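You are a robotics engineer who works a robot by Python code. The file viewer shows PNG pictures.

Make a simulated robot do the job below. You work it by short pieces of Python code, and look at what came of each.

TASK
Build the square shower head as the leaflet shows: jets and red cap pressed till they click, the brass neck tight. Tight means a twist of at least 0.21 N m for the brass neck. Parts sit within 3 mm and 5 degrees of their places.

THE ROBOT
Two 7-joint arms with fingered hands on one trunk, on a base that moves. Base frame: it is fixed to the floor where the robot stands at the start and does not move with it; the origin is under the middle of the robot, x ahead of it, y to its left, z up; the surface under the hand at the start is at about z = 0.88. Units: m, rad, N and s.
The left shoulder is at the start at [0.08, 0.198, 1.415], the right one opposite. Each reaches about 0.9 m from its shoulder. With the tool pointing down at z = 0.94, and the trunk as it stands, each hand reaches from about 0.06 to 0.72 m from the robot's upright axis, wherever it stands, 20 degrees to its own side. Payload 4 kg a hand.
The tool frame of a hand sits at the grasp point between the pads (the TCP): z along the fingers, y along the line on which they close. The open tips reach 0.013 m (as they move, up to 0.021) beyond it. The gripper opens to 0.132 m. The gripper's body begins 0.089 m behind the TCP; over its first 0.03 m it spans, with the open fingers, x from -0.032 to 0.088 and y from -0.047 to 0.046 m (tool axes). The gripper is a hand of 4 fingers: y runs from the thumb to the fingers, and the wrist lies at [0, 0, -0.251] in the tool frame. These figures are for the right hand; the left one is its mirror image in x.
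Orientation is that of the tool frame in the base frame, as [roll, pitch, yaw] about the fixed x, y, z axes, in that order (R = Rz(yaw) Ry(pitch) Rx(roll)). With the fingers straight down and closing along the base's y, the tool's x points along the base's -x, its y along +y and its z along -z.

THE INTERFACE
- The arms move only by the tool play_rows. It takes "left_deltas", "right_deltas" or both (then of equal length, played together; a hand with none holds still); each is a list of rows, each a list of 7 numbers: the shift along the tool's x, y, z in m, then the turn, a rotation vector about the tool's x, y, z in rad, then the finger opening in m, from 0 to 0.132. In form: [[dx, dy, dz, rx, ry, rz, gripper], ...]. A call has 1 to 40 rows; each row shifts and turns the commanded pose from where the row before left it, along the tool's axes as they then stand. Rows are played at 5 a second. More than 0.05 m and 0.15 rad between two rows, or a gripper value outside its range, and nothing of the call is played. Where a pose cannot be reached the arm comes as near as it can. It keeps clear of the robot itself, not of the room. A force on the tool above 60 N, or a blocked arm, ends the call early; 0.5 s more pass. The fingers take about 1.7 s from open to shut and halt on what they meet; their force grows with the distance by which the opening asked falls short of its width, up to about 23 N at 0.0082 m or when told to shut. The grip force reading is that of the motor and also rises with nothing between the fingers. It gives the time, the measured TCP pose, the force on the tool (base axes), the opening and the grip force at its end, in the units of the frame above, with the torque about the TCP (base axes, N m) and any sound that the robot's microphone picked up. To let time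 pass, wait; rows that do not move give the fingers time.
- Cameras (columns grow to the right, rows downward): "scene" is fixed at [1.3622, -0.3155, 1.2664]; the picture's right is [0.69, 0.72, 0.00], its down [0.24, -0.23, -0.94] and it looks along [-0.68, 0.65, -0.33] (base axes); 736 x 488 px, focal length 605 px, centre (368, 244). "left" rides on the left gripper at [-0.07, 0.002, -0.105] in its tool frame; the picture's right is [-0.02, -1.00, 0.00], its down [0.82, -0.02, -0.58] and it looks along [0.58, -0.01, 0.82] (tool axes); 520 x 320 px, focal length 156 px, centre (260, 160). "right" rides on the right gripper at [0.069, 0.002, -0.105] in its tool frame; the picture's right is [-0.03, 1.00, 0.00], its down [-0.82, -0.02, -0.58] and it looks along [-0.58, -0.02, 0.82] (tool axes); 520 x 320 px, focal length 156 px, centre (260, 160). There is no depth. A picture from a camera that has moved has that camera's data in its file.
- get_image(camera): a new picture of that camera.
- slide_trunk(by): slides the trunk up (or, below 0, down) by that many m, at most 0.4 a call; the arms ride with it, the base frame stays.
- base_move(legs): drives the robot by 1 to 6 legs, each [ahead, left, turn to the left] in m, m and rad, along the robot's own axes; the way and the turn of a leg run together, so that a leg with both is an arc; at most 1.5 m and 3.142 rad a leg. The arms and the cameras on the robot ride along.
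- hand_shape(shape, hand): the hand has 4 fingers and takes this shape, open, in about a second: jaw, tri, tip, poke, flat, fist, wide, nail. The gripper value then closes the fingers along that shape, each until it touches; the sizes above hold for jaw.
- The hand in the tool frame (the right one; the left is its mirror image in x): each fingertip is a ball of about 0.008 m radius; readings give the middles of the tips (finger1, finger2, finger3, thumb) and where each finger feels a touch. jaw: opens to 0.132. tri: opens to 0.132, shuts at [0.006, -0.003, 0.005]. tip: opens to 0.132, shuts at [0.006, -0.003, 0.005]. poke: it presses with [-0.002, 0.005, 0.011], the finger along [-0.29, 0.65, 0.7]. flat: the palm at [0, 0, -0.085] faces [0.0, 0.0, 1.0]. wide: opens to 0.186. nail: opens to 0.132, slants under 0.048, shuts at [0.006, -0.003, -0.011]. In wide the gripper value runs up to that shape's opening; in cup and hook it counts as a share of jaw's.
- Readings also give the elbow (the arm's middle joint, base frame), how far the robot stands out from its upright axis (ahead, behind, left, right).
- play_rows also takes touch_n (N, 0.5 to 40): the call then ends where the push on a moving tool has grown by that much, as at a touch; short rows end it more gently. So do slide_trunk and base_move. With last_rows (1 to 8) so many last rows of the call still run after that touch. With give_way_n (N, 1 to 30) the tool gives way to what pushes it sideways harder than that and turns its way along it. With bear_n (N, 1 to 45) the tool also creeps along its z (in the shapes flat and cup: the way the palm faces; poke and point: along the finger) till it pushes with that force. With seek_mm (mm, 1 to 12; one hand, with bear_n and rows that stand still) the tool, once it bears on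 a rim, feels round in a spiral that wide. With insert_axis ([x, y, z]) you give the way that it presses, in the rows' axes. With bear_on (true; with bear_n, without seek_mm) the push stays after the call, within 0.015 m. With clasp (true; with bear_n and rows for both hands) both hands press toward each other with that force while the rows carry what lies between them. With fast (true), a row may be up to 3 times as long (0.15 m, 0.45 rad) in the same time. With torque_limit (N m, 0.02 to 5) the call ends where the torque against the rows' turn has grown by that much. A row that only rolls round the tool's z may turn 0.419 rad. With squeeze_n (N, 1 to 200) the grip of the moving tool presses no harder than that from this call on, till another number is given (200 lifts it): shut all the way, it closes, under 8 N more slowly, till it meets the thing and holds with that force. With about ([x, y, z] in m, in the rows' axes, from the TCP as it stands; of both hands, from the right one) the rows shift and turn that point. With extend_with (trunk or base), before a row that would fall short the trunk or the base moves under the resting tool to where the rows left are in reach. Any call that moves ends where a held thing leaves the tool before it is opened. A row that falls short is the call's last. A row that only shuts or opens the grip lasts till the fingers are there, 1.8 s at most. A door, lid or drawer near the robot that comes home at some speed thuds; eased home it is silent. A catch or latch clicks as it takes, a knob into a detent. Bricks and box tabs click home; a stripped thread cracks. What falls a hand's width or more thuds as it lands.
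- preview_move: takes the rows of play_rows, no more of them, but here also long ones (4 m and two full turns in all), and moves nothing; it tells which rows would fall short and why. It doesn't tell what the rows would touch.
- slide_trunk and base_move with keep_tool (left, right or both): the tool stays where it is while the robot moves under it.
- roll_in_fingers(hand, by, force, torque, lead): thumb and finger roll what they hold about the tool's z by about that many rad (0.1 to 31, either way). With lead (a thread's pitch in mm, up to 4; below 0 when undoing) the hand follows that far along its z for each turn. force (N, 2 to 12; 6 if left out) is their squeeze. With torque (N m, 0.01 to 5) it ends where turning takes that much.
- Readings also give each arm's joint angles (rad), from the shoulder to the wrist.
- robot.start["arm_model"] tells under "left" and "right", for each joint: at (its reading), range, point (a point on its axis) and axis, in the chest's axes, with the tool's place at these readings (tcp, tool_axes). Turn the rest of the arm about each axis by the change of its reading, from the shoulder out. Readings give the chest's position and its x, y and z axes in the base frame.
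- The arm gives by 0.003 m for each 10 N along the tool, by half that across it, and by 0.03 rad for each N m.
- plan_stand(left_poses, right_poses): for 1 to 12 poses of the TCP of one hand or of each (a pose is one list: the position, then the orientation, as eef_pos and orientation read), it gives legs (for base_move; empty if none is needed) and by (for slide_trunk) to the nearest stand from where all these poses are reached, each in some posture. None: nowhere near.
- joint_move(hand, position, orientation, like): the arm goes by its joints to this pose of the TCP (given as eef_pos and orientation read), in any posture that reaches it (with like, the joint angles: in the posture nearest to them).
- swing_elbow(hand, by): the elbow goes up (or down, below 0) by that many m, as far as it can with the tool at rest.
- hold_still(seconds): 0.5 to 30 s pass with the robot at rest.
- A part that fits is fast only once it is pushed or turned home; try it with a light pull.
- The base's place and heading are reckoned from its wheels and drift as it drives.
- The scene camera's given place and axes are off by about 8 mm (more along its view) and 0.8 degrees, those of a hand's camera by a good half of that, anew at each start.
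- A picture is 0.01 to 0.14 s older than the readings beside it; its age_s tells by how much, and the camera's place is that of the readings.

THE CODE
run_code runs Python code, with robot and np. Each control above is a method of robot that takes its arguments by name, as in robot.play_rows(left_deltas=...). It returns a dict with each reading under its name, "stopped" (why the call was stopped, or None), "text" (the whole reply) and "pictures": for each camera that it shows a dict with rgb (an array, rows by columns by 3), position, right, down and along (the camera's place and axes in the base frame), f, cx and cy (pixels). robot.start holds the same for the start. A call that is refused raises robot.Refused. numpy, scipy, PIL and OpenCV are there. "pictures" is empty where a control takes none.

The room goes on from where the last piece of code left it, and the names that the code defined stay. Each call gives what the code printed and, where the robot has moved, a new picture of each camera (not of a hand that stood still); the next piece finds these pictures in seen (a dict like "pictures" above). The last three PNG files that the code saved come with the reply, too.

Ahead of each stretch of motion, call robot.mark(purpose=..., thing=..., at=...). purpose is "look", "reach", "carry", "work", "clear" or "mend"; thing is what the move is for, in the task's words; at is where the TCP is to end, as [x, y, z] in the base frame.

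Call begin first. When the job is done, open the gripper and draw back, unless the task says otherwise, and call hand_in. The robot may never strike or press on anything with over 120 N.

Request:
begin()

```text
The code runs in /workdir/runs/start0.
t: 0.0
left_eef_pos: [0.3872, 0.363, 0.9875]
left_orientation: [3.139, 0.0, 3.141]
left_contact_force: [0.0, 0.0, -0.3]
left_moment: [-0.01, 0.01, -0.02]
left_finger_gap: 0.1319
left_grip_force: 0.0
left_shape: jaw
left_fingertips: [[-0.0183, 0.0741, 0.0053], [0.018, 0.0735, 0.005], [0.019, -0.0738, 0.0046], [-0.0176, -0.0734, 0.0051]]
left_joint angles: [0.496, -0.483, 1.117, 1.344, 1.065, -2.601, 2.138]
left_elbow: [0.1206, 0.2214, 1.1499]
right_eef_pos: [0.6349, -0.0396, 1.0929]
right_orientation: [-3.141, 0.001, -3.141]
right_contact_force: [0.6, 0.1, -0.3]
right_moment: [0.0, -0.02, 0.0]
right_finger_gap: 0.1319
right_grip_force: 0.1
right_shape: jaw
right_fingertips: [[0.0182, 0.0738, 0.0045], [-0.0178, 0.0742, 0.0052], [-0.0172, -0.0735, 0.0053], [0.0186, -0.0747, 0.0049]]
right_joint angles: [-0.276, 1.033, -0.258, 1.29, 1.836, 2.871, 0.541]
right_elbow: [0.3578, -0.1214, 1.2339]
trunk travel left (down, up): [-0.824, 0.016]
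robot x, y, heading: [0.0015, -0.0003, -0.001]
stands out: [0.695, 0.275, 0.446, 0.28]
chest position: [0.0032, 0.0018, 1.4139]
chest axes: [[1.0, 0.0, -0.0026], [0.0, 1.0, -0.0008], [0.0026, 0.0008, 1.0]]
at 0 s; pictures: scene, right, left
```

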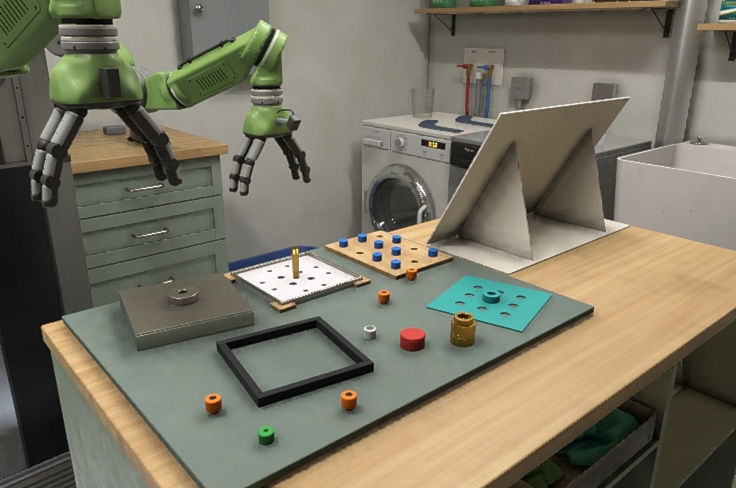

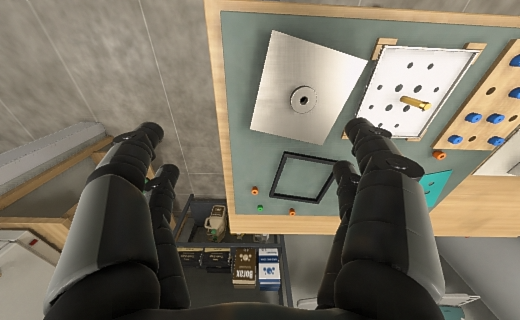

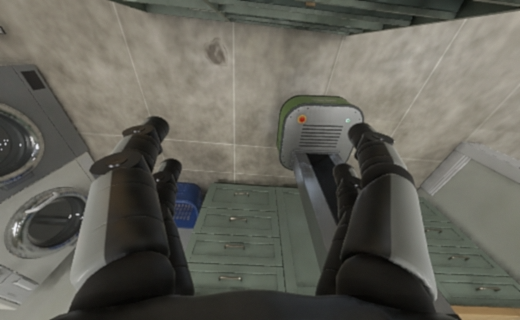

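```python
import numpy as np, cv2
from PIL import Image
print(robot.start.keys())
for k,p in robot.start['pictures'].items():
    print(k,{a:(b if a!='rgb' else b.shape) for a,b in p.items()})
print(robot.start['arm_model'])
P0=robot.start['pictures']
def save(p,name,box=None,s=2):
    im=Image.fromarray(p['rgb'] if isinstance(p,dict) else p)
    if box: im=im.crop(box)
    im=im.resize((int(im.width*s),int(im.height*s)),Image.LANCZOS); im.save(name)
save(P0['scene'],'a.png',(60,200,620,488),3)
save(P0['right'],'b.png',(200,0,520,240),4)
```

```text
dict_keys(['stopped', 'text', 't', 'left_eef_pos', 'left_orientation', 'left_contact_force', 'left_moment', 'left_finger_gap', 'left_grip_force', 'left_shape', 'left_fingertips', 'left_joint angles', 'left_elbow', 'right_eef_pos', 'right_orientation', 'right_contact_force', 'right_moment', 'right_finger_gap', 'right_grip_force', 'right_shape', 'right_fingertips', 'right_joint angles', 'right_elbow', 'trunk travel left (down, up)', 'robot x, y, heading', 'stands out', 'chest position', 'chest axes', 'pictures', 'arm_model'])
scene {'position': array([ 1.3622, -0.3155,  1.2664]), 'right': array([0.6914, 0.7225, 0.    ]), 'down': array([ 0.239 , -0.2287, -0.9437]), 'along': array([-0.6818,  0.6525, -0.3308]), 'f': 604.6, 'cx': 368.0, 'cy': 244.0, 'age_s': 0.08, 'rgb': (488, 736, 3)}
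right {'position': array([ 0.5644, -0.0393,  1.1987]), 'right': array([ 2.570e-02,  9.997e-01, -9.000e-04]), 'down': array([ 0.8164, -0.0204,  0.5771]), 'along': array([ 0.5769, -0.0155, -0.8167]), 'f': 156.5, 'cx': 260.0, 'cy': 160.0, 'age_s': 0.071, 'rgb': (320, 520, 3)}
left {'position': array([0.4566, 0.3639, 1.0917]), 'right': array([ 2.540e-02, -9.997e-01, -5.000e-04]), 'down': array([-0.8153, -0.021 ,  0.5785]), 'along': array([-0.5784, -0.0143, -0.8156]), 'f': 156.5, 'cx': 260.0, 'cy': 160.0, 'age_s': 0.068, 'rgb': (320, 520, 3)}
{'left': {'at': [0.49637, -0.48276, 1.11631, 1.3439, 1.0643, -2.60089, 2.13838], 'range': [[-1.8675, 1.8675], [-1.15192, 2.16421], [-0.45379, 1.65806], [0.03491, 2.56563], [-2.86234, 2.86234], [-2.86234, 2.86234], [-3.00197, 3.00197]], 'point': [[0.0761, 0.1963, 0.1006], [0.0764, 0.1963, 0.0005], [0.0082, 0.1593, -0.1484], [0.1214, 0.2206, -0.2621], [0.2128, 0.2701, -0.2563], [0.3802, 0.3608, -0.1738], [0.3805, 0.361, -0.2438]], 'axis': [[-0.0026, -0.0008, 1.0], [0.4762, -0.8793, 0.0005], [0.4762, -0.8793, 0.0005], [0.4762, -0.8793, 0.0005], [-0.8066, -0.4371, -0.3979], [-0.4685, -0.7312, 0.4959], [-0.005, -0.0027, 1.0]], 'slides': [False, False, False, False, False, False, False], 'tcp': [0.3814, 0.3614, -0.4251], 'tool_axes': [[-1.0, 0.0008, -0.005], [0.0007, 1.0, 0.0027], [0.005, 0.0027, -1.0]]}, 'right': {'at': [-0.27524, 1.03323, -0.25883, 1.29032, 1.83556, 2.87176, 0.54035], 'range': [[-1.8675, 1.8675], [-1.15192, 2.16421], [-0.45379, 1.65806], [0.03491, 2.56563], [-2.86234, 2.86234], [-2.86234, 2.86234], [-3.00197, 3.00197]], 'point': [[0.0761, -0.1988, 0.1002], [0.0764, -0.1987, 0.0002], [0.2154, -0.1594, -0.0854], [0.3535, -0.1204, -0.1799], [0.4526, -0.0924, -0.1651], [0.6281, -0.0428, -0.0662], [0.6284, -0.0428, -0.1362]], 'axis':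 [[0.0026, 0.0008, -1.0], [0.2719, -0.9623, -0.0001], [0.2719, -0.9623, -0.0001], [0.2719, -0.9623, -0.0001], [0.8461, 0.239, 0.4764], [0.7448, 0.4459, -0.4965], [0.0043, 0.001, -1.0]], 'slides': [False, False, False, False, False, False, False], 'tcp': [0.6292, -0.0426, -0.3176], 'tool_axes': [[-1.0, 0.0002, -0.0043], [0.0002, 1.0, 0.001], [0.0043, 0.001, -1.0]]}}
at 0 s; pictures: a.png, b.png
```

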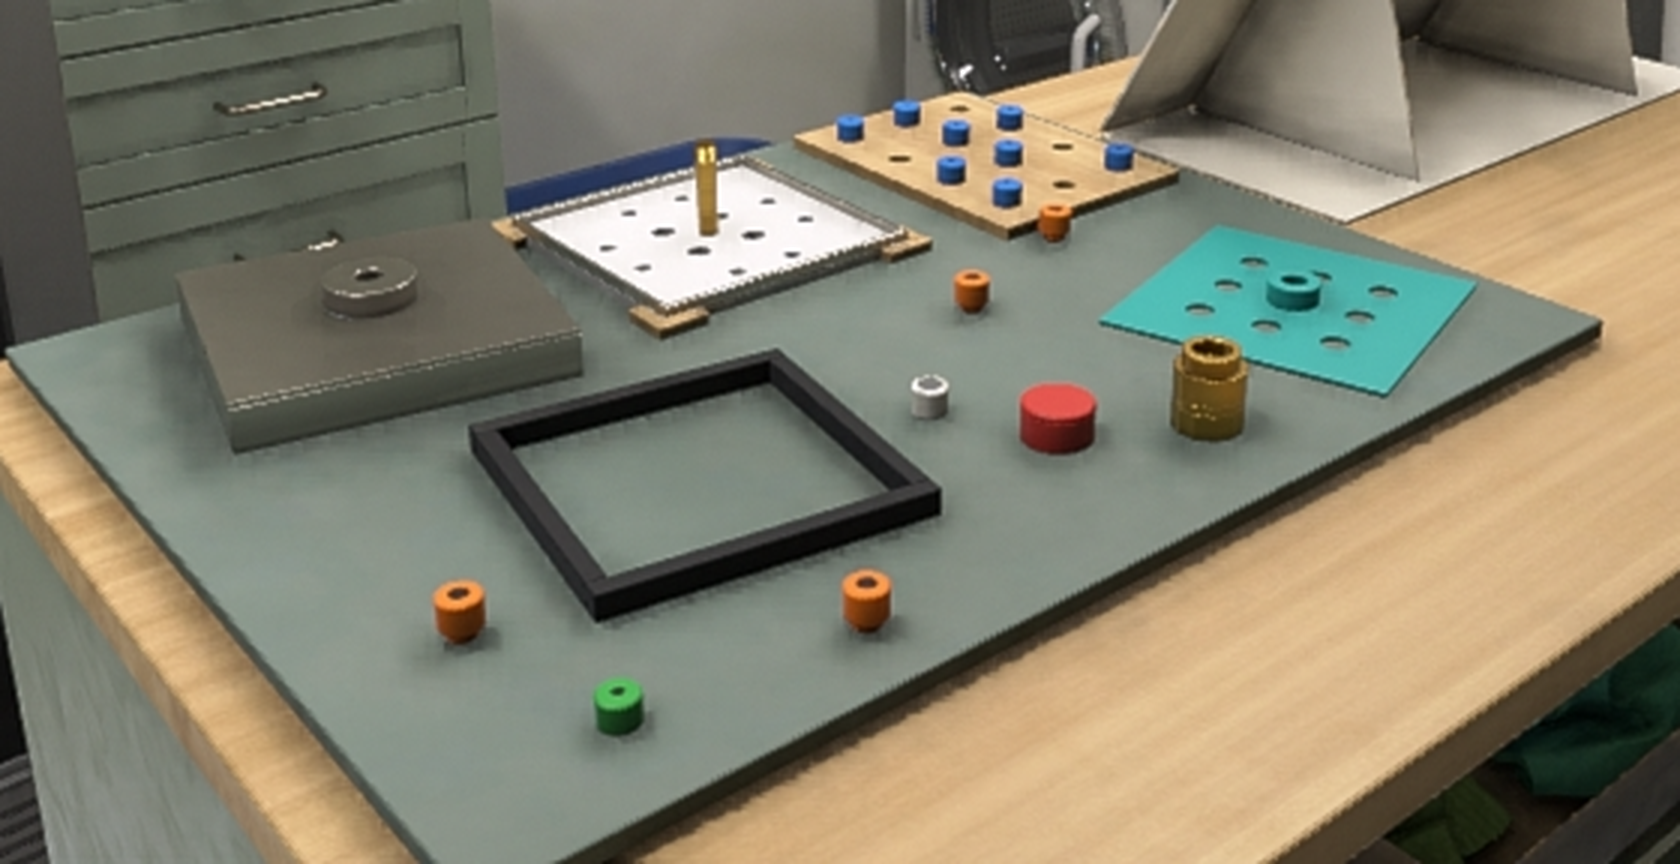

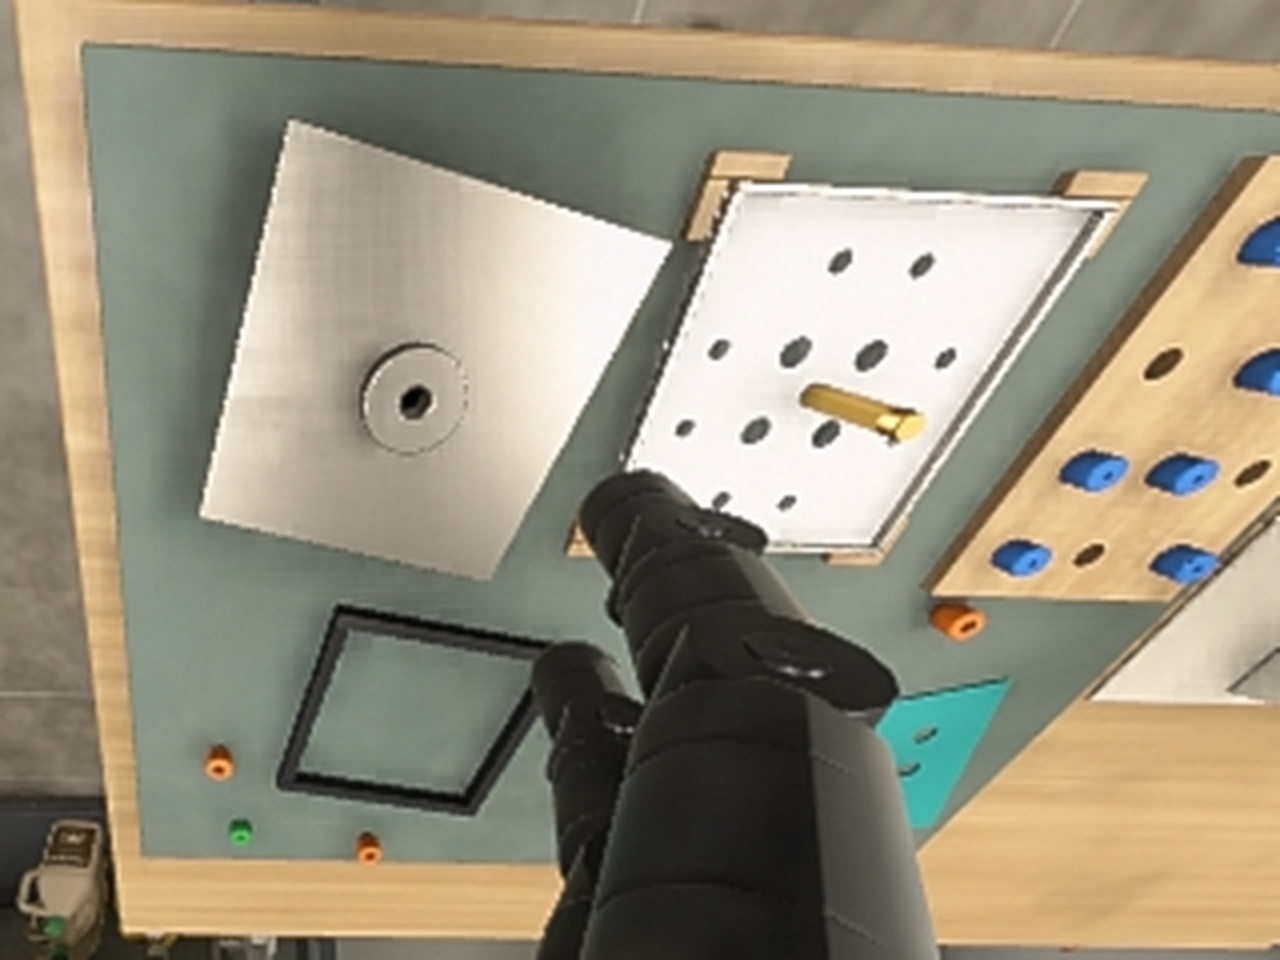

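```python
from scipy.spatial.transform import Rotation as Rot
np.set_printoptions(precision=4,suppress=True,linewidth=150)
def ray(p,u,v):
    d=np.array(p['along'])+np.array(p['right'])*(u-p['cx'])/p['f']+np.array(p['down'])*(v-p['cy'])/p['f']
    return np.array(p['position']),d/np.linalg.norm(d)
def onz(p,u,v,z):
    o,d=ray(p,u,v); return o+d*(z-o[2])/d[2]
def proj(p,X):
    d=np.array(X)-p['position']; z=d@p['along']
    return np.stack([p['cx']+p['f']*(d@p['right'])/z,p['cy']+p['f']*(d@p['down'])/z],-1)
def tri(*obs):
    A=np.zeros((3,3));b=np.zeros(3);rs=[]
    for p,u,v in obs:
        o,d=ray(p,u,v);M=np.eye(3)-np.outer(d,d);A+=M;b+=M@o;rs.append((M,o))
    X=np.linalg.solve(A,b); return X,[round(float(np.linalg.norm(M@(X-o))),4) for M,o in rs]
S=P0['scene'];Rr=P0['right']
s=lambda x,y:(S,60+x/3,200+y/3); r=lambda x,y:(Rr,200+x/4,y/4)
for n,a,b in [('mat corner',(8,352),(83,43)),('stud top',(706,147),(908,425)),('stud base',(708,232),(810,396)),('cover hole',(369,274),(416,402)),('cover c1',(178,272),(291,120)),('cover c2',(229,405),(201,516)),('cover c3',(581,334),(489,580)),('green',(618,692),(240,833)),('or1',(459,594),(219,768)),('or2',(866,583),(369,853)),('or4',(1054,210),(967,625)),('gasket',(471,427),(338,606)),('gasket2',(597,598),(277,785)),('gasket3',(940,490),(471,813)),('teal',(1219,226),(1008,679))]:
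    print(n,*tri(s(*a),r(*b)))
for n,uv in dict(l1=(428,243),l2=(508,274),l3=(630,225)).items(): print(n,onz(S,*uv,0.88))
save(S,'a.png',(400,70,660,290),4)
```

```text
mat corner [ 0.5172 -0.0956  0.8906] [0.0007, 0.0007]
stud top [0.6432 0.2177 0.9488] [0.0023, 0.0023]
stud base [0.6441 0.2157 0.9014] [0.0019, 0.0019]
cover hole [0.6348 0.03   0.9301] [0.0015, 0.0015]
cover c1 [ 0.5425 -0.0223  0.9172] [0.0011, 0.0011]
cover c2 [ 0.6893 -0.0624  0.9169] [0.0009, 0.0009]
cover c3 [0.7281 0.0826 0.9157] [0.0025, 0.0025]
green [ 0.9432 -0.0494  0.9066] [0.0001, 0.0001]
or1 [ 0.8681 -0.0616  0.9128] [0.0006, 0.0006]
or2 [0.959  0.044  0.9131] [0.0013, 0.0013]
or4 [0.7654 0.3523 0.9118] [0.0022, 0.0022]
gasket [0.7511 0.0102 0.9036] [0.0001, 0.0001]
gasket2 [ 0.8933 -0.0232  0.9057] [0.0006, 0.0006]
gasket3 [0.9239 0.1138 0.9065] [0.0014, 0.0014]
teal [0.8182 0.4259 0.8965] [0.0013, 0.0013]
l1 [0.6421 0.5349 0.88  ]
l2 [0.8405 0.5117 0.88  ]
l3 [0.8622 0.9327 0.88  ]
at 0 s; pictures: a.png
```

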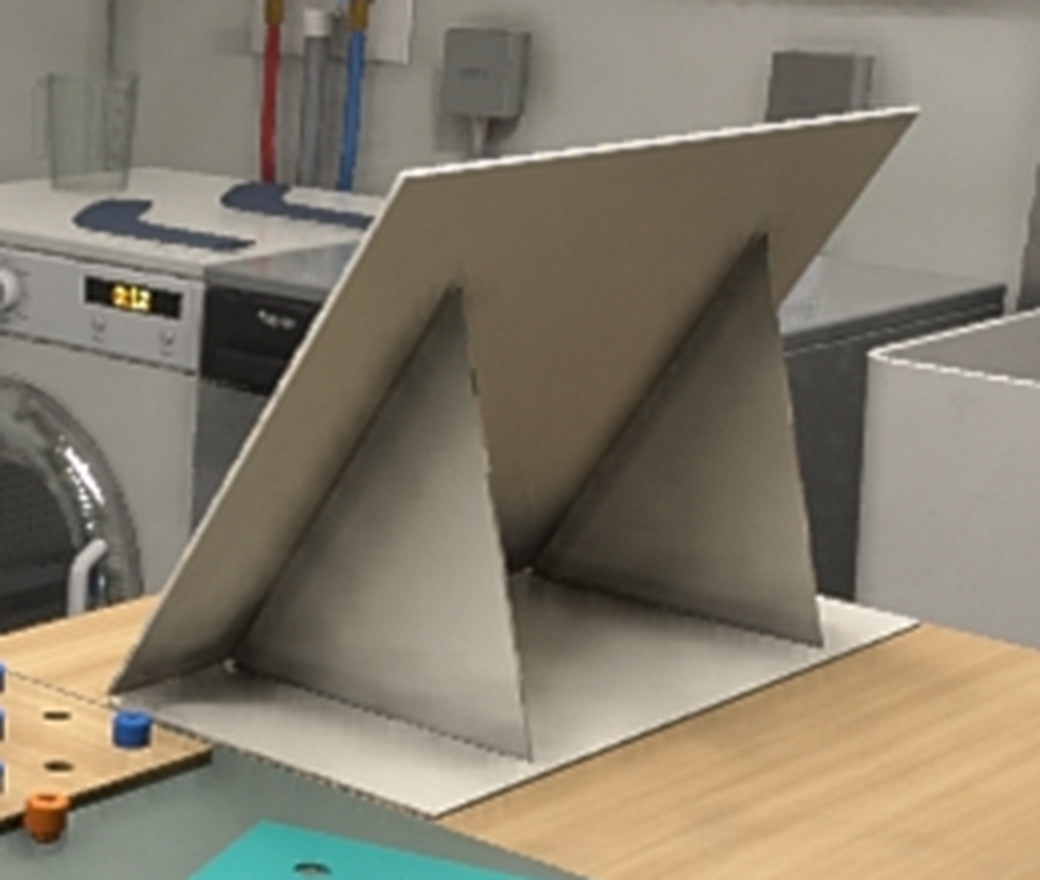

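```python
L=P0['left']
save(L,'a.png',(120,0,520,240),4)
for z in (0.0,0.1,0.2,0.3): print(z,[onz(L,*uv,z) for uv in [(322,96),(290,98),(360,108),(279,160)]])
print([onz(L,*uv,0) for uv in [(150,12),(250,24),(345,36)]])
print('table edge',[onz(Rr,200+x/4,y/4,0.88) for x,y in [(640,22),(1270,72),(120,930),(1270,945)]])
print('mat',[onz(Rr,200+x/4,y/4,0.89) for x,y in [(83,43),(1270,110),(143,857)]], onz(S,60+1600/3,200+322/3,.89))
for n,uv,z in [('white',(929,383),.906),('red',(1058,402),.908),('neck',(1213,350),.935),('or3',(971,277),.911),('teal',(1294,283),.905),('b1',(850,122),.91),('b2',(906,107),.91),('b3',(1009,111),.91),('b4',(955,126),.91),('b5',(1008,147),.91),('b6',(950,163),.91),('b7',(1006,185),.91),('b8',(1118,150),.91)]:
    print(n,onz(*s(*uv),z))
pi=np.pi
dn=[pi,0,pi]
ps=[[0.96,0.044,0.9]+dn,[0.943,-0.05,0.9]+dn,[0.644,0.216,1.0]+dn,[0.635,0.03,0.92]+dn,[0.88,0.37,0.9]+dn,[0.7,0.46,0.9]+dn]
try: print(robot.plan_stand(right_poses=ps))
except Exception as e: print(e)
try: print(robot.plan_stand(right_poses=ps[:4],left_poses=ps[4:]+[ps[2]]))
except Exception as e: print(e)
```

```text
0.0 [array([ 0.2129, -0.0529,  0.    ]), array([0.1948, 0.1574, 0.    ]), array([ 0.1412, -0.3358,  0.    ]), array([-0.3134,  0.1823,  0.    ])]
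0.1 [array([ 0.2352, -0.0147,  0.1   ]), array([0.2188, 0.1763, 0.1   ]), array([ 0.1701, -0.2717,  0.1   ]), array([-0.2429,  0.1989,  0.1   ])]
0.2 [array([0.2575, 0.0235, 0.2   ]), array([0.2428, 0.1953, 0.2   ]), array([ 0.199 , -0.2076,  0.2   ]), array([-0.1723,  0.2156,  0.2   ])]
0.3 [array([0.2799, 0.0617, 0.3   ]), array([0.2668, 0.2142, 0.3   ]), array([ 0.2279, -0.1435,  0.3   ]), array([-0.1018,  0.2322,  0.3   ])]
[array([0.5966, 0.9314, 0.    ]), array([0.563 , 0.4201, 0.    ]), array([ 0.5263, -0.0993,  0.    ])]
table edge [array([0.5155, 0.1085, 0.88  ]), array([0.5355, 0.3521, 0.88  ]), array([ 1.1158, -0.165 ,  0.88  ]), array([1.1679, 0.9218, 0.88  ])]
mat [array([ 0.5174, -0.095 ,  0.89  ]), array([0.5474, 0.3497, 0.89  ]), array([ 0.993 , -0.1282,  0.89  ])] [1.0126 0.471  0.89  ]
white [0.857 0.171 0.906]
red [0.9096 0.1954 0.908 ]
neck [0.9572 0.2367 0.935 ]
or3 [0.7981 0.2557 0.911 ]
teal [0.9024 0.3739 0.905 ]
b1 [0.5836 0.3678 0.91  ]
b2 [0.5862 0.4118 0.91  ]
b3 [0.6356 0.4522 0.91  ]
b4 [0.6326 0.4084 0.91  ]
b5 [0.6804 0.4045 0.91  ]
b6 [0.6762 0.3614 0.91  ]
b7 [0.7222 0.3592 0.91  ]
b8 [0.7278 0.4467 0.91  ]
{'stopped': None, 'text': 'legs: [[0.225, 0.075, 0.0], [0.0, 0.0, 1.047]]\nby: 0.0', 'legs': [[0.225, 0.075, 0.0], [0.0, 0.0, 1.047]], 'by': 0.0, 'pictures': {}}
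{'stopped': None, 'text': 'legs: None\nby: None', 'legs': None, 'by': None, 'pictures': {}}
at 0 s; pictures: scene, a.png
```

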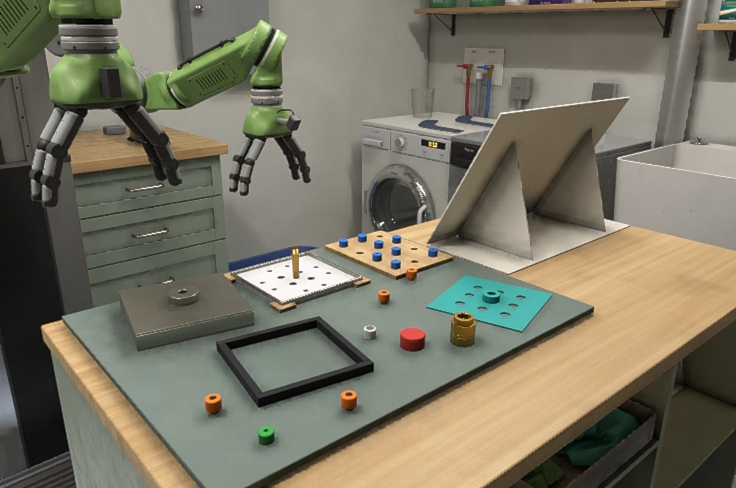

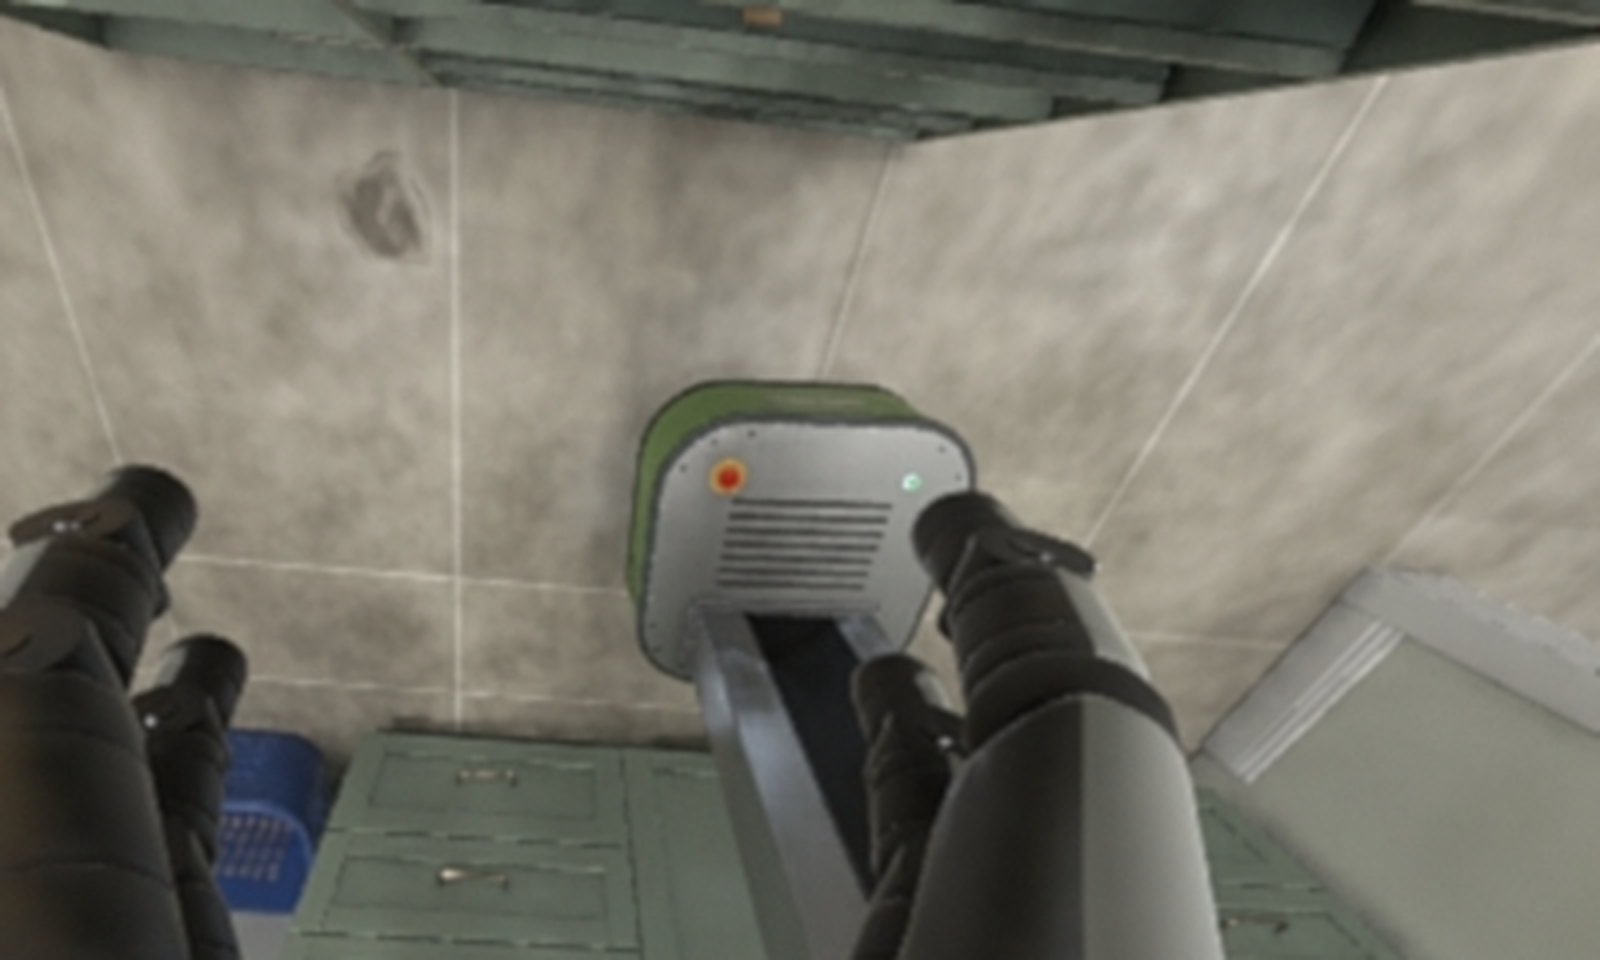

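```python
import pickle
zt=0.885
l1,l2,l3=[onz(S,*uv,zt) for uv in [(400+110/4,70+693/4),(400+436/4,70+815/4),(400+918/4,70+623/4)]]
e=(l3-l2)/np.linalg.norm(l3-l2)
o,d=ray(S,400+402/4,70+175/4); t1=o+d*((l2-o)@e)/(d@e)
o,d=ray(S,400+917/4,70+108/4); t2=o+d*((l3-o)@e)/(d@e)
print(l1,l2,l3,t1,t2)
ST={'r':robot.start}
LOG=[]
def Rof(o): return Rot.from_euler('xyz',o).as_matrix()
def pose(h,r=None):
    r=r or ST['r']; return np.array(r[h+'_eef_pos'],float),Rof(r[h+'_orientation'])
def upd(r,show=True,h='right'):
    if h+'_eef_pos' in r: ST['r']={**ST['r'],**r}
    elif 'left_eef_pos' in r: ST['r']={**ST['r'],**r}
    LOG.append(r)
    if show: print(r['text'])
    return r
robot.mark(purpose='reach',thing='the work place at the mat and leaflet',at=[0.855,0.16,1.093])
r=upd(robot.base_move(legs=[[0.22,0.2,0]]))
```

```text
[0.6517 0.5221 0.885 ] [0.8478 0.5032 0.885 ] [0.8702 0.9106 0.885 ] [0.8069 0.5054 1.1447] [0.8311 0.9128 1.1444]
t: 2.6
left_eef_pos: [0.6011, 0.568, 0.9855]
left_orientation: [-3.14, -0.003, -3.139]
left_contact_force: [-0.3, 0.5, -0.3]
left_moment: [0.0, 0.02, 0.0]
left_finger_gap: 0.1319
left_grip_force: 0.0
left_shape: jaw
left_fingertips: [[-0.0183, 0.0741, 0.0053], [0.018, 0.0735, 0.005], [0.019, -0.0738, 0.0046], [-0.0176, -0.0734, 0.0051]]
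left_joint angles: [0.496, -0.482, 1.119, 1.339, 1.066, -2.602, 2.14]
left_elbow: [0.3371, 0.4257, 1.1517]
right_eef_pos: [0.8521, 0.164, 1.0935]
right_orientation: [-3.14, -0.004, -3.138]
right_contact_force: [-0.5, 0.0, 0.3]
right_moment: [-0.03, 0.0, 0.01]
right_finger_gap: 0.1319
right_grip_force: 0.1
right_shape: jaw
right_fingertips: [[0.0182, 0.0738, 0.0045], [-0.0178, 0.0742, 0.0052], [-0.0172, -0.0735, 0.0053], [0.0186, -0.0747, 0.0049]]
right_joint angles: [-0.276, 1.035, -0.258, 1.288, 1.833, 2.875, 0.538]
right_elbow: [0.5698, 0.0833, 1.237]
trunk travel left (down, up): [-0.824, 0.016]
robot x, y, heading: [0.216, 0.2033, 0.001]
stands out: [0.697, 0.275, 0.447, 0.279]
chest position: [0.219, 0.2033, 1.4147]
chest axes: [[1.0, 0.0033, -0.0038], [-0.0033, 1.0, -0.0021], [0.0038, 0.0021, 1.0]]
at 3 s; pictures: scene, right, left
```

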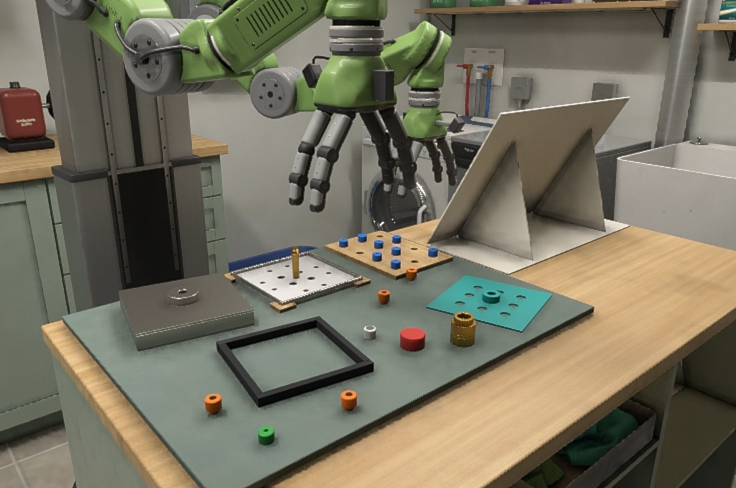

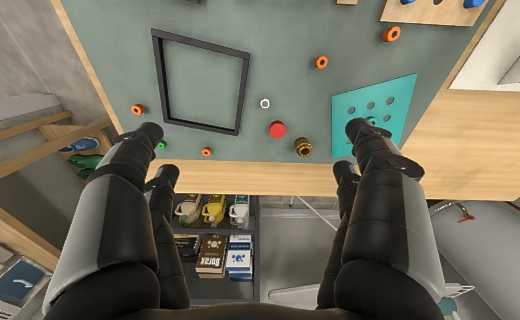

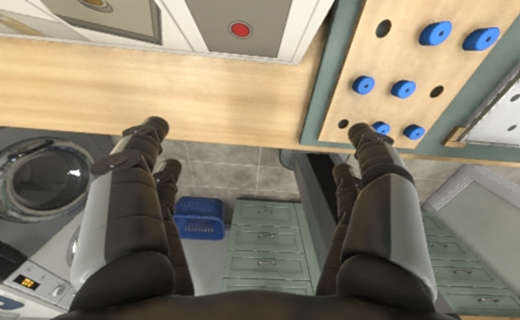

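```python
PICS=[('right',P0['right'],pose('right',robot.start)),('right',seen['right'],pose('right'))]
LP1=seen['left']
from scipy.spatial.transform import Slerp
from scipy.ndimage import gaussian_filter1d
def Rz(a): return Rot.from_euler('z',a).as_matrix()
def Ry(a): return Rot.from_euler('y',a).as_matrix()
def Rx(a): return Rot.from_euler('x',a).as_matrix()
DOWN=np.diag([-1.,1,-1])
def mkpath(wps,v=0.04,w=0.13,blend=0.012,n=None,ease=2.0):
    # wps: list of (p,R,g). returns list of poses on a corner-rounded, eased path
    Ps=np.array([q[0] for q in wps],float);Rs=Rot.from_matrix([q[1] for q in wps]);G=np.array([q[2] for q in wps],float)
    seg=[max(np.linalg.norm(Ps[i+1]-Ps[i])/v,(Rs[i].inv()*Rs[i+1]).magnitude()/w,1e-3) for i in range(len(wps)-1)]
    T=np.r_[0,np.cumsum(seg)];t=np.linspace(0,T[-1],801)
    P=np.stack([np.interp(t,T,Ps[:,k]) for k in range(3)],1)
    if len(wps)>2 and blend>0:
        sg=blend/v/(t[1]-t[0]);m=min(800,int(4*sg)+1)
        Pe=np.r_[2*P[0]-P[m:0:-1],P,2*P[-1]-P[-2:-m-2:-1]]
        P=gaussian_filter1d(Pe,sg,axis=0,mode='nearest')[m:-m]
    sl=Slerp(T,Rs)
    N=n or int(np.ceil(T[-1]+ease))
    sp=np.minimum(1,np.minimum(np.arange(N)+0.75,N-np.arange(N)-0.25)/max(ease,1e-3));u=np.minimum(np.cumsum(sp)/sp.sum()*T[-1],T[-1])
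    out=[(np.array([np.interp(x,t,P[:,k]) for k in range(3)]),sl(x).as_matrix(),float(np.interp(x,T,G))) for x in u]
    out[-1]=(Ps[-1],out[-1][1],out[-1][2])
    return out
def torows(p,R,path):
    rows=[]
    for q,Q,g in path:
        rows.append([*map(float,R.T@(q-p)),*map(float,Rot.from_matrix(R.T@Q).as_rotvec()),float(g)]);p,R=q,Q
    return rows
pl,Rl=pose('left')
Rlook=Rz(-0.055)@Ry(-np.radians(92))@DOWN
print(Rlook)
path=mkpath([(pl,Rl,.132),(np.array([0.655,0.722,1.025]),Rlook,.132)])
rowsL=torows(pl,Rl,path);print(len(rowsL))
print(robot.preview_move(left_deltas=rowsL)['text'])
```

```text
[[ 0.0348  0.055   0.9979]
 [-0.0019  0.9985 -0.0549]
 [-0.9994  0.      0.0349]]
15
every row is in reach
left fingertips at the last pose, as now bent (base frame): [[0.661, 0.793, 1.046], [0.662, 0.793, 1.01], [0.654, 0.645, 1.009], [0.653, 0.645, 1.045]]
at 3 s; pictures: scene
```

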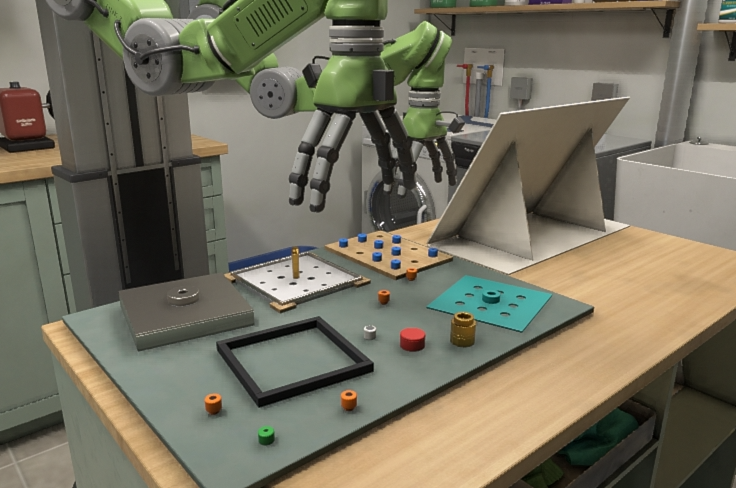

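```python
robot.mark(purpose='look',thing='leaflet',at=[0.655,0.722,1.025])
r=upd(robot.play_rows(left_deltas=rowsL))
p=robot.get_image(camera='left')['pictures']['left']
save(p,'a.png',(60,0,460,290),4)
```

```text
t: 6.5
left_eef_pos: [0.6531, 0.7207, 1.0268]
left_orientation: [0.112, 1.537, 0.06]
left_contact_force: [0.4, 0.5, 0.1]
left_moment: [-0.01, 0.01, -0.02]
left_finger_gap: 0.1319
left_grip_force: 0.0
left_shape: jaw
left_fingertips: [[-0.0183, 0.0741, 0.0053], [0.018, 0.0735, 0.005], [0.019, -0.0738, 0.0046], [-0.0176, -0.0734, 0.0051]]
left_joint angles: [1.258, -0.12, 0.33, 1.243, 2.107, -1.578, 0.33]
left_elbow: [0.3073, 0.4471, 1.0945]
right_eef_pos: [0.8486, 0.1623, 1.093]
right_orientation: [-3.14, -0.002, -3.138]
right_contact_force: [-0.2, -0.5, -0.7]
right_moment: [0.01, 0.03, -0.03]
right_finger_gap: 0.1319
right_grip_force: 0.1
right_shape: jaw
right_fingertips: [[0.0182, 0.0738, 0.0045], [-0.0178, 0.0742, 0.0052], [-0.0172, -0.0735, 0.0053], [0.0186, -0.0747, 0.0049]]
right_joint angles: [-0.274, 1.035, -0.258, 1.288, 1.834, 2.873, 0.539]
right_elbow: [0.5721, 0.0835, 1.234]
left joints allow a turn about the tool's z of: [3.316, -2.793]
trunk travel left (down, up): [-0.824, 0.016]
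robot x, y, heading: [0.2159, 0.2032, 0.001]
stands out: [0.695, 0.275, 0.599, 0.279]
chest position: [0.2177, 0.2034, 1.4152]
chest axes: [[1.0, 0.0032, -0.0024], [-0.0032, 1.0, -0.0014], [0.0024, 0.0014, 1.0]]
at 7 s; pictures: scene, left, a.png
```

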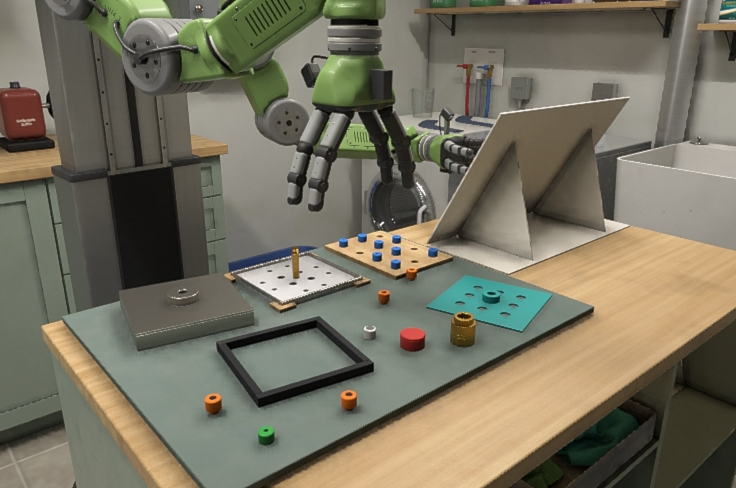

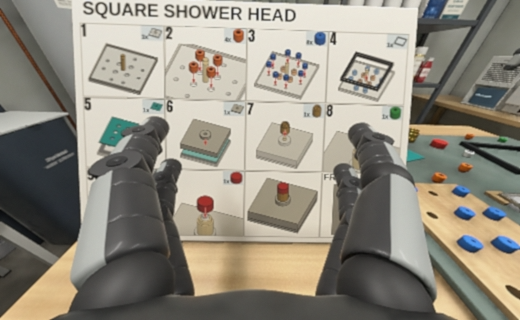

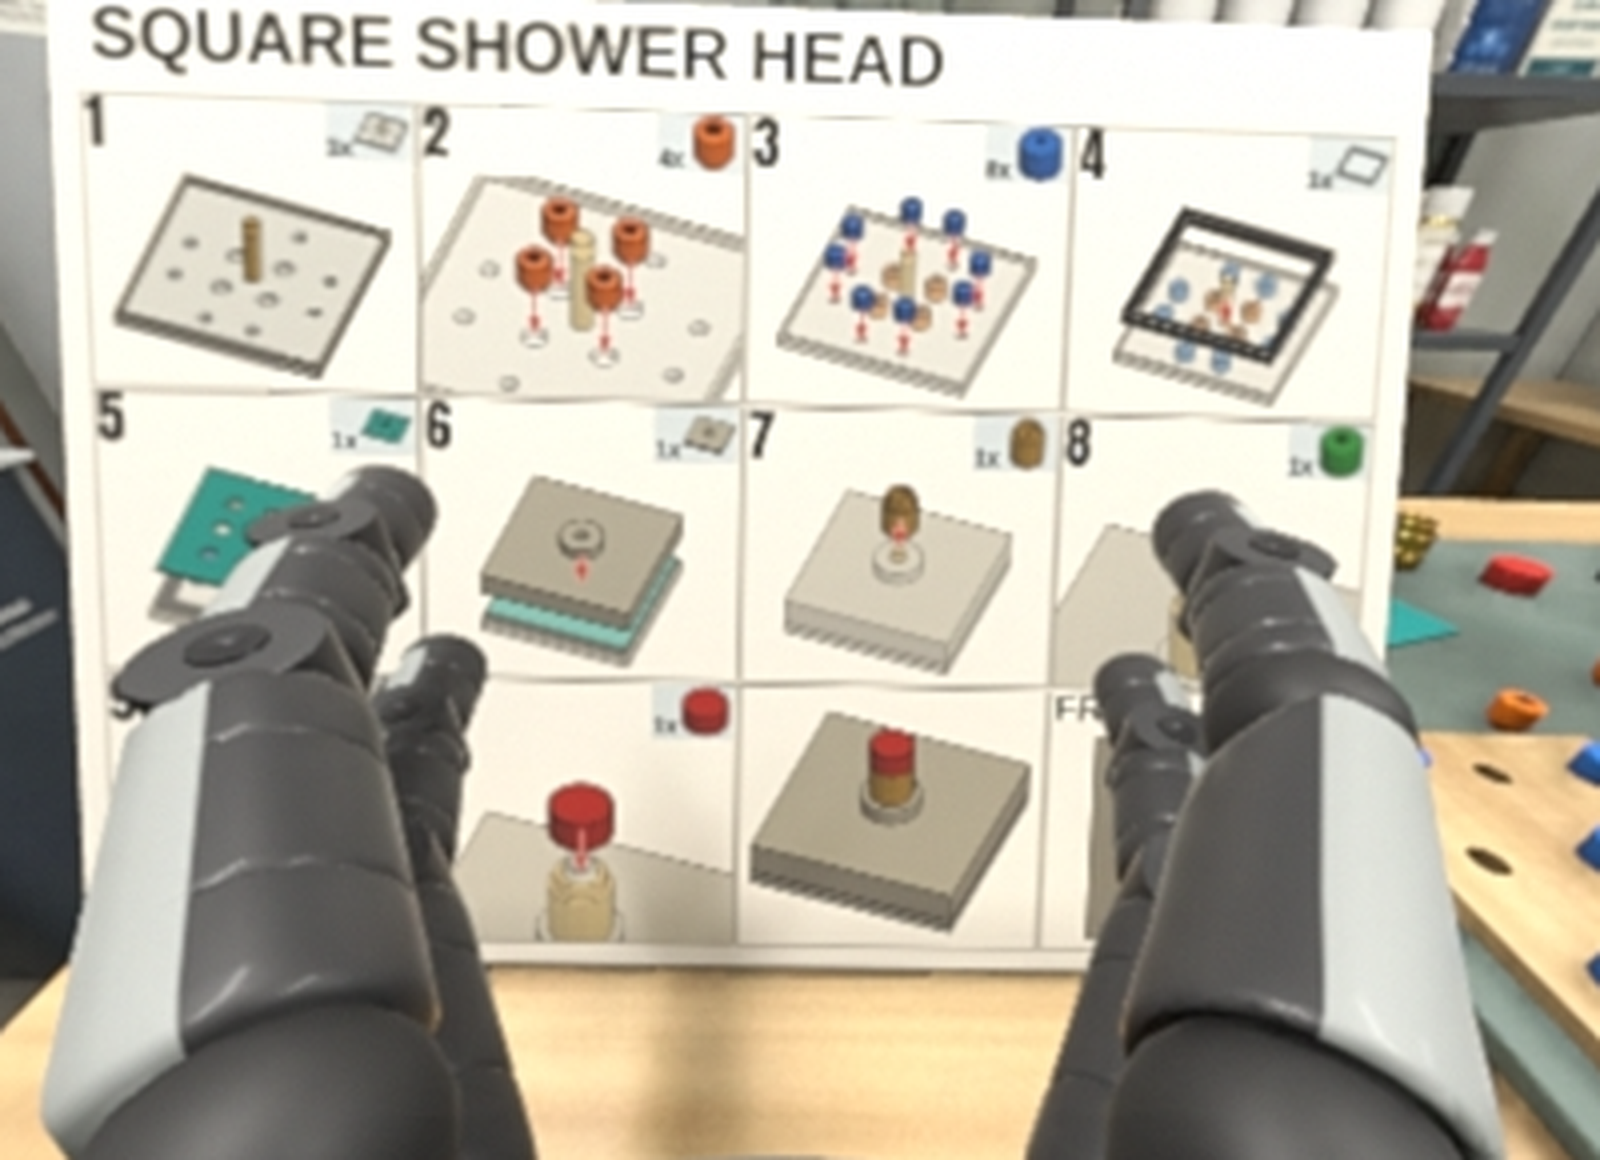

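```python
LEAF=[p]
pl,Rl=pose('left');camL=np.array([-0.07,0.002,-0.105])
c0=pl+Rl@camL
ims=[]
for ang,c in ((72,c0+[0.01,0,-0.005]),(48,c0+[0.01,0,-0.01])):
    pl,Rl=pose('left')
    Rn=Rz(-0.055)@Ry(-np.radians(ang))@DOWN;pn=c-Rn@camL
    print(pn)
    robot.mark(purpose='look',thing='leaflet',at=list(pn))
    r=upd(robot.play_rows(left_deltas=torows(pl,Rl,mkpath([(pl,Rl,.132),(pn,Rn,.132)]))),False);print(r['stopped'])
    LEAF.append(robot.get_image(camera='left')['pictures']['left'])
save(LEAF[1],'a.png',(0,0,520,200),3.5);save(LEAF[2],'b.png',(0,0,520,200),3.5)
```

```text
[0.634  0.7217 0.9892]
None
[0.5871 0.7243 0.961 ]
None
at 10 s; pictures: scene, left, a.png, b.png
```

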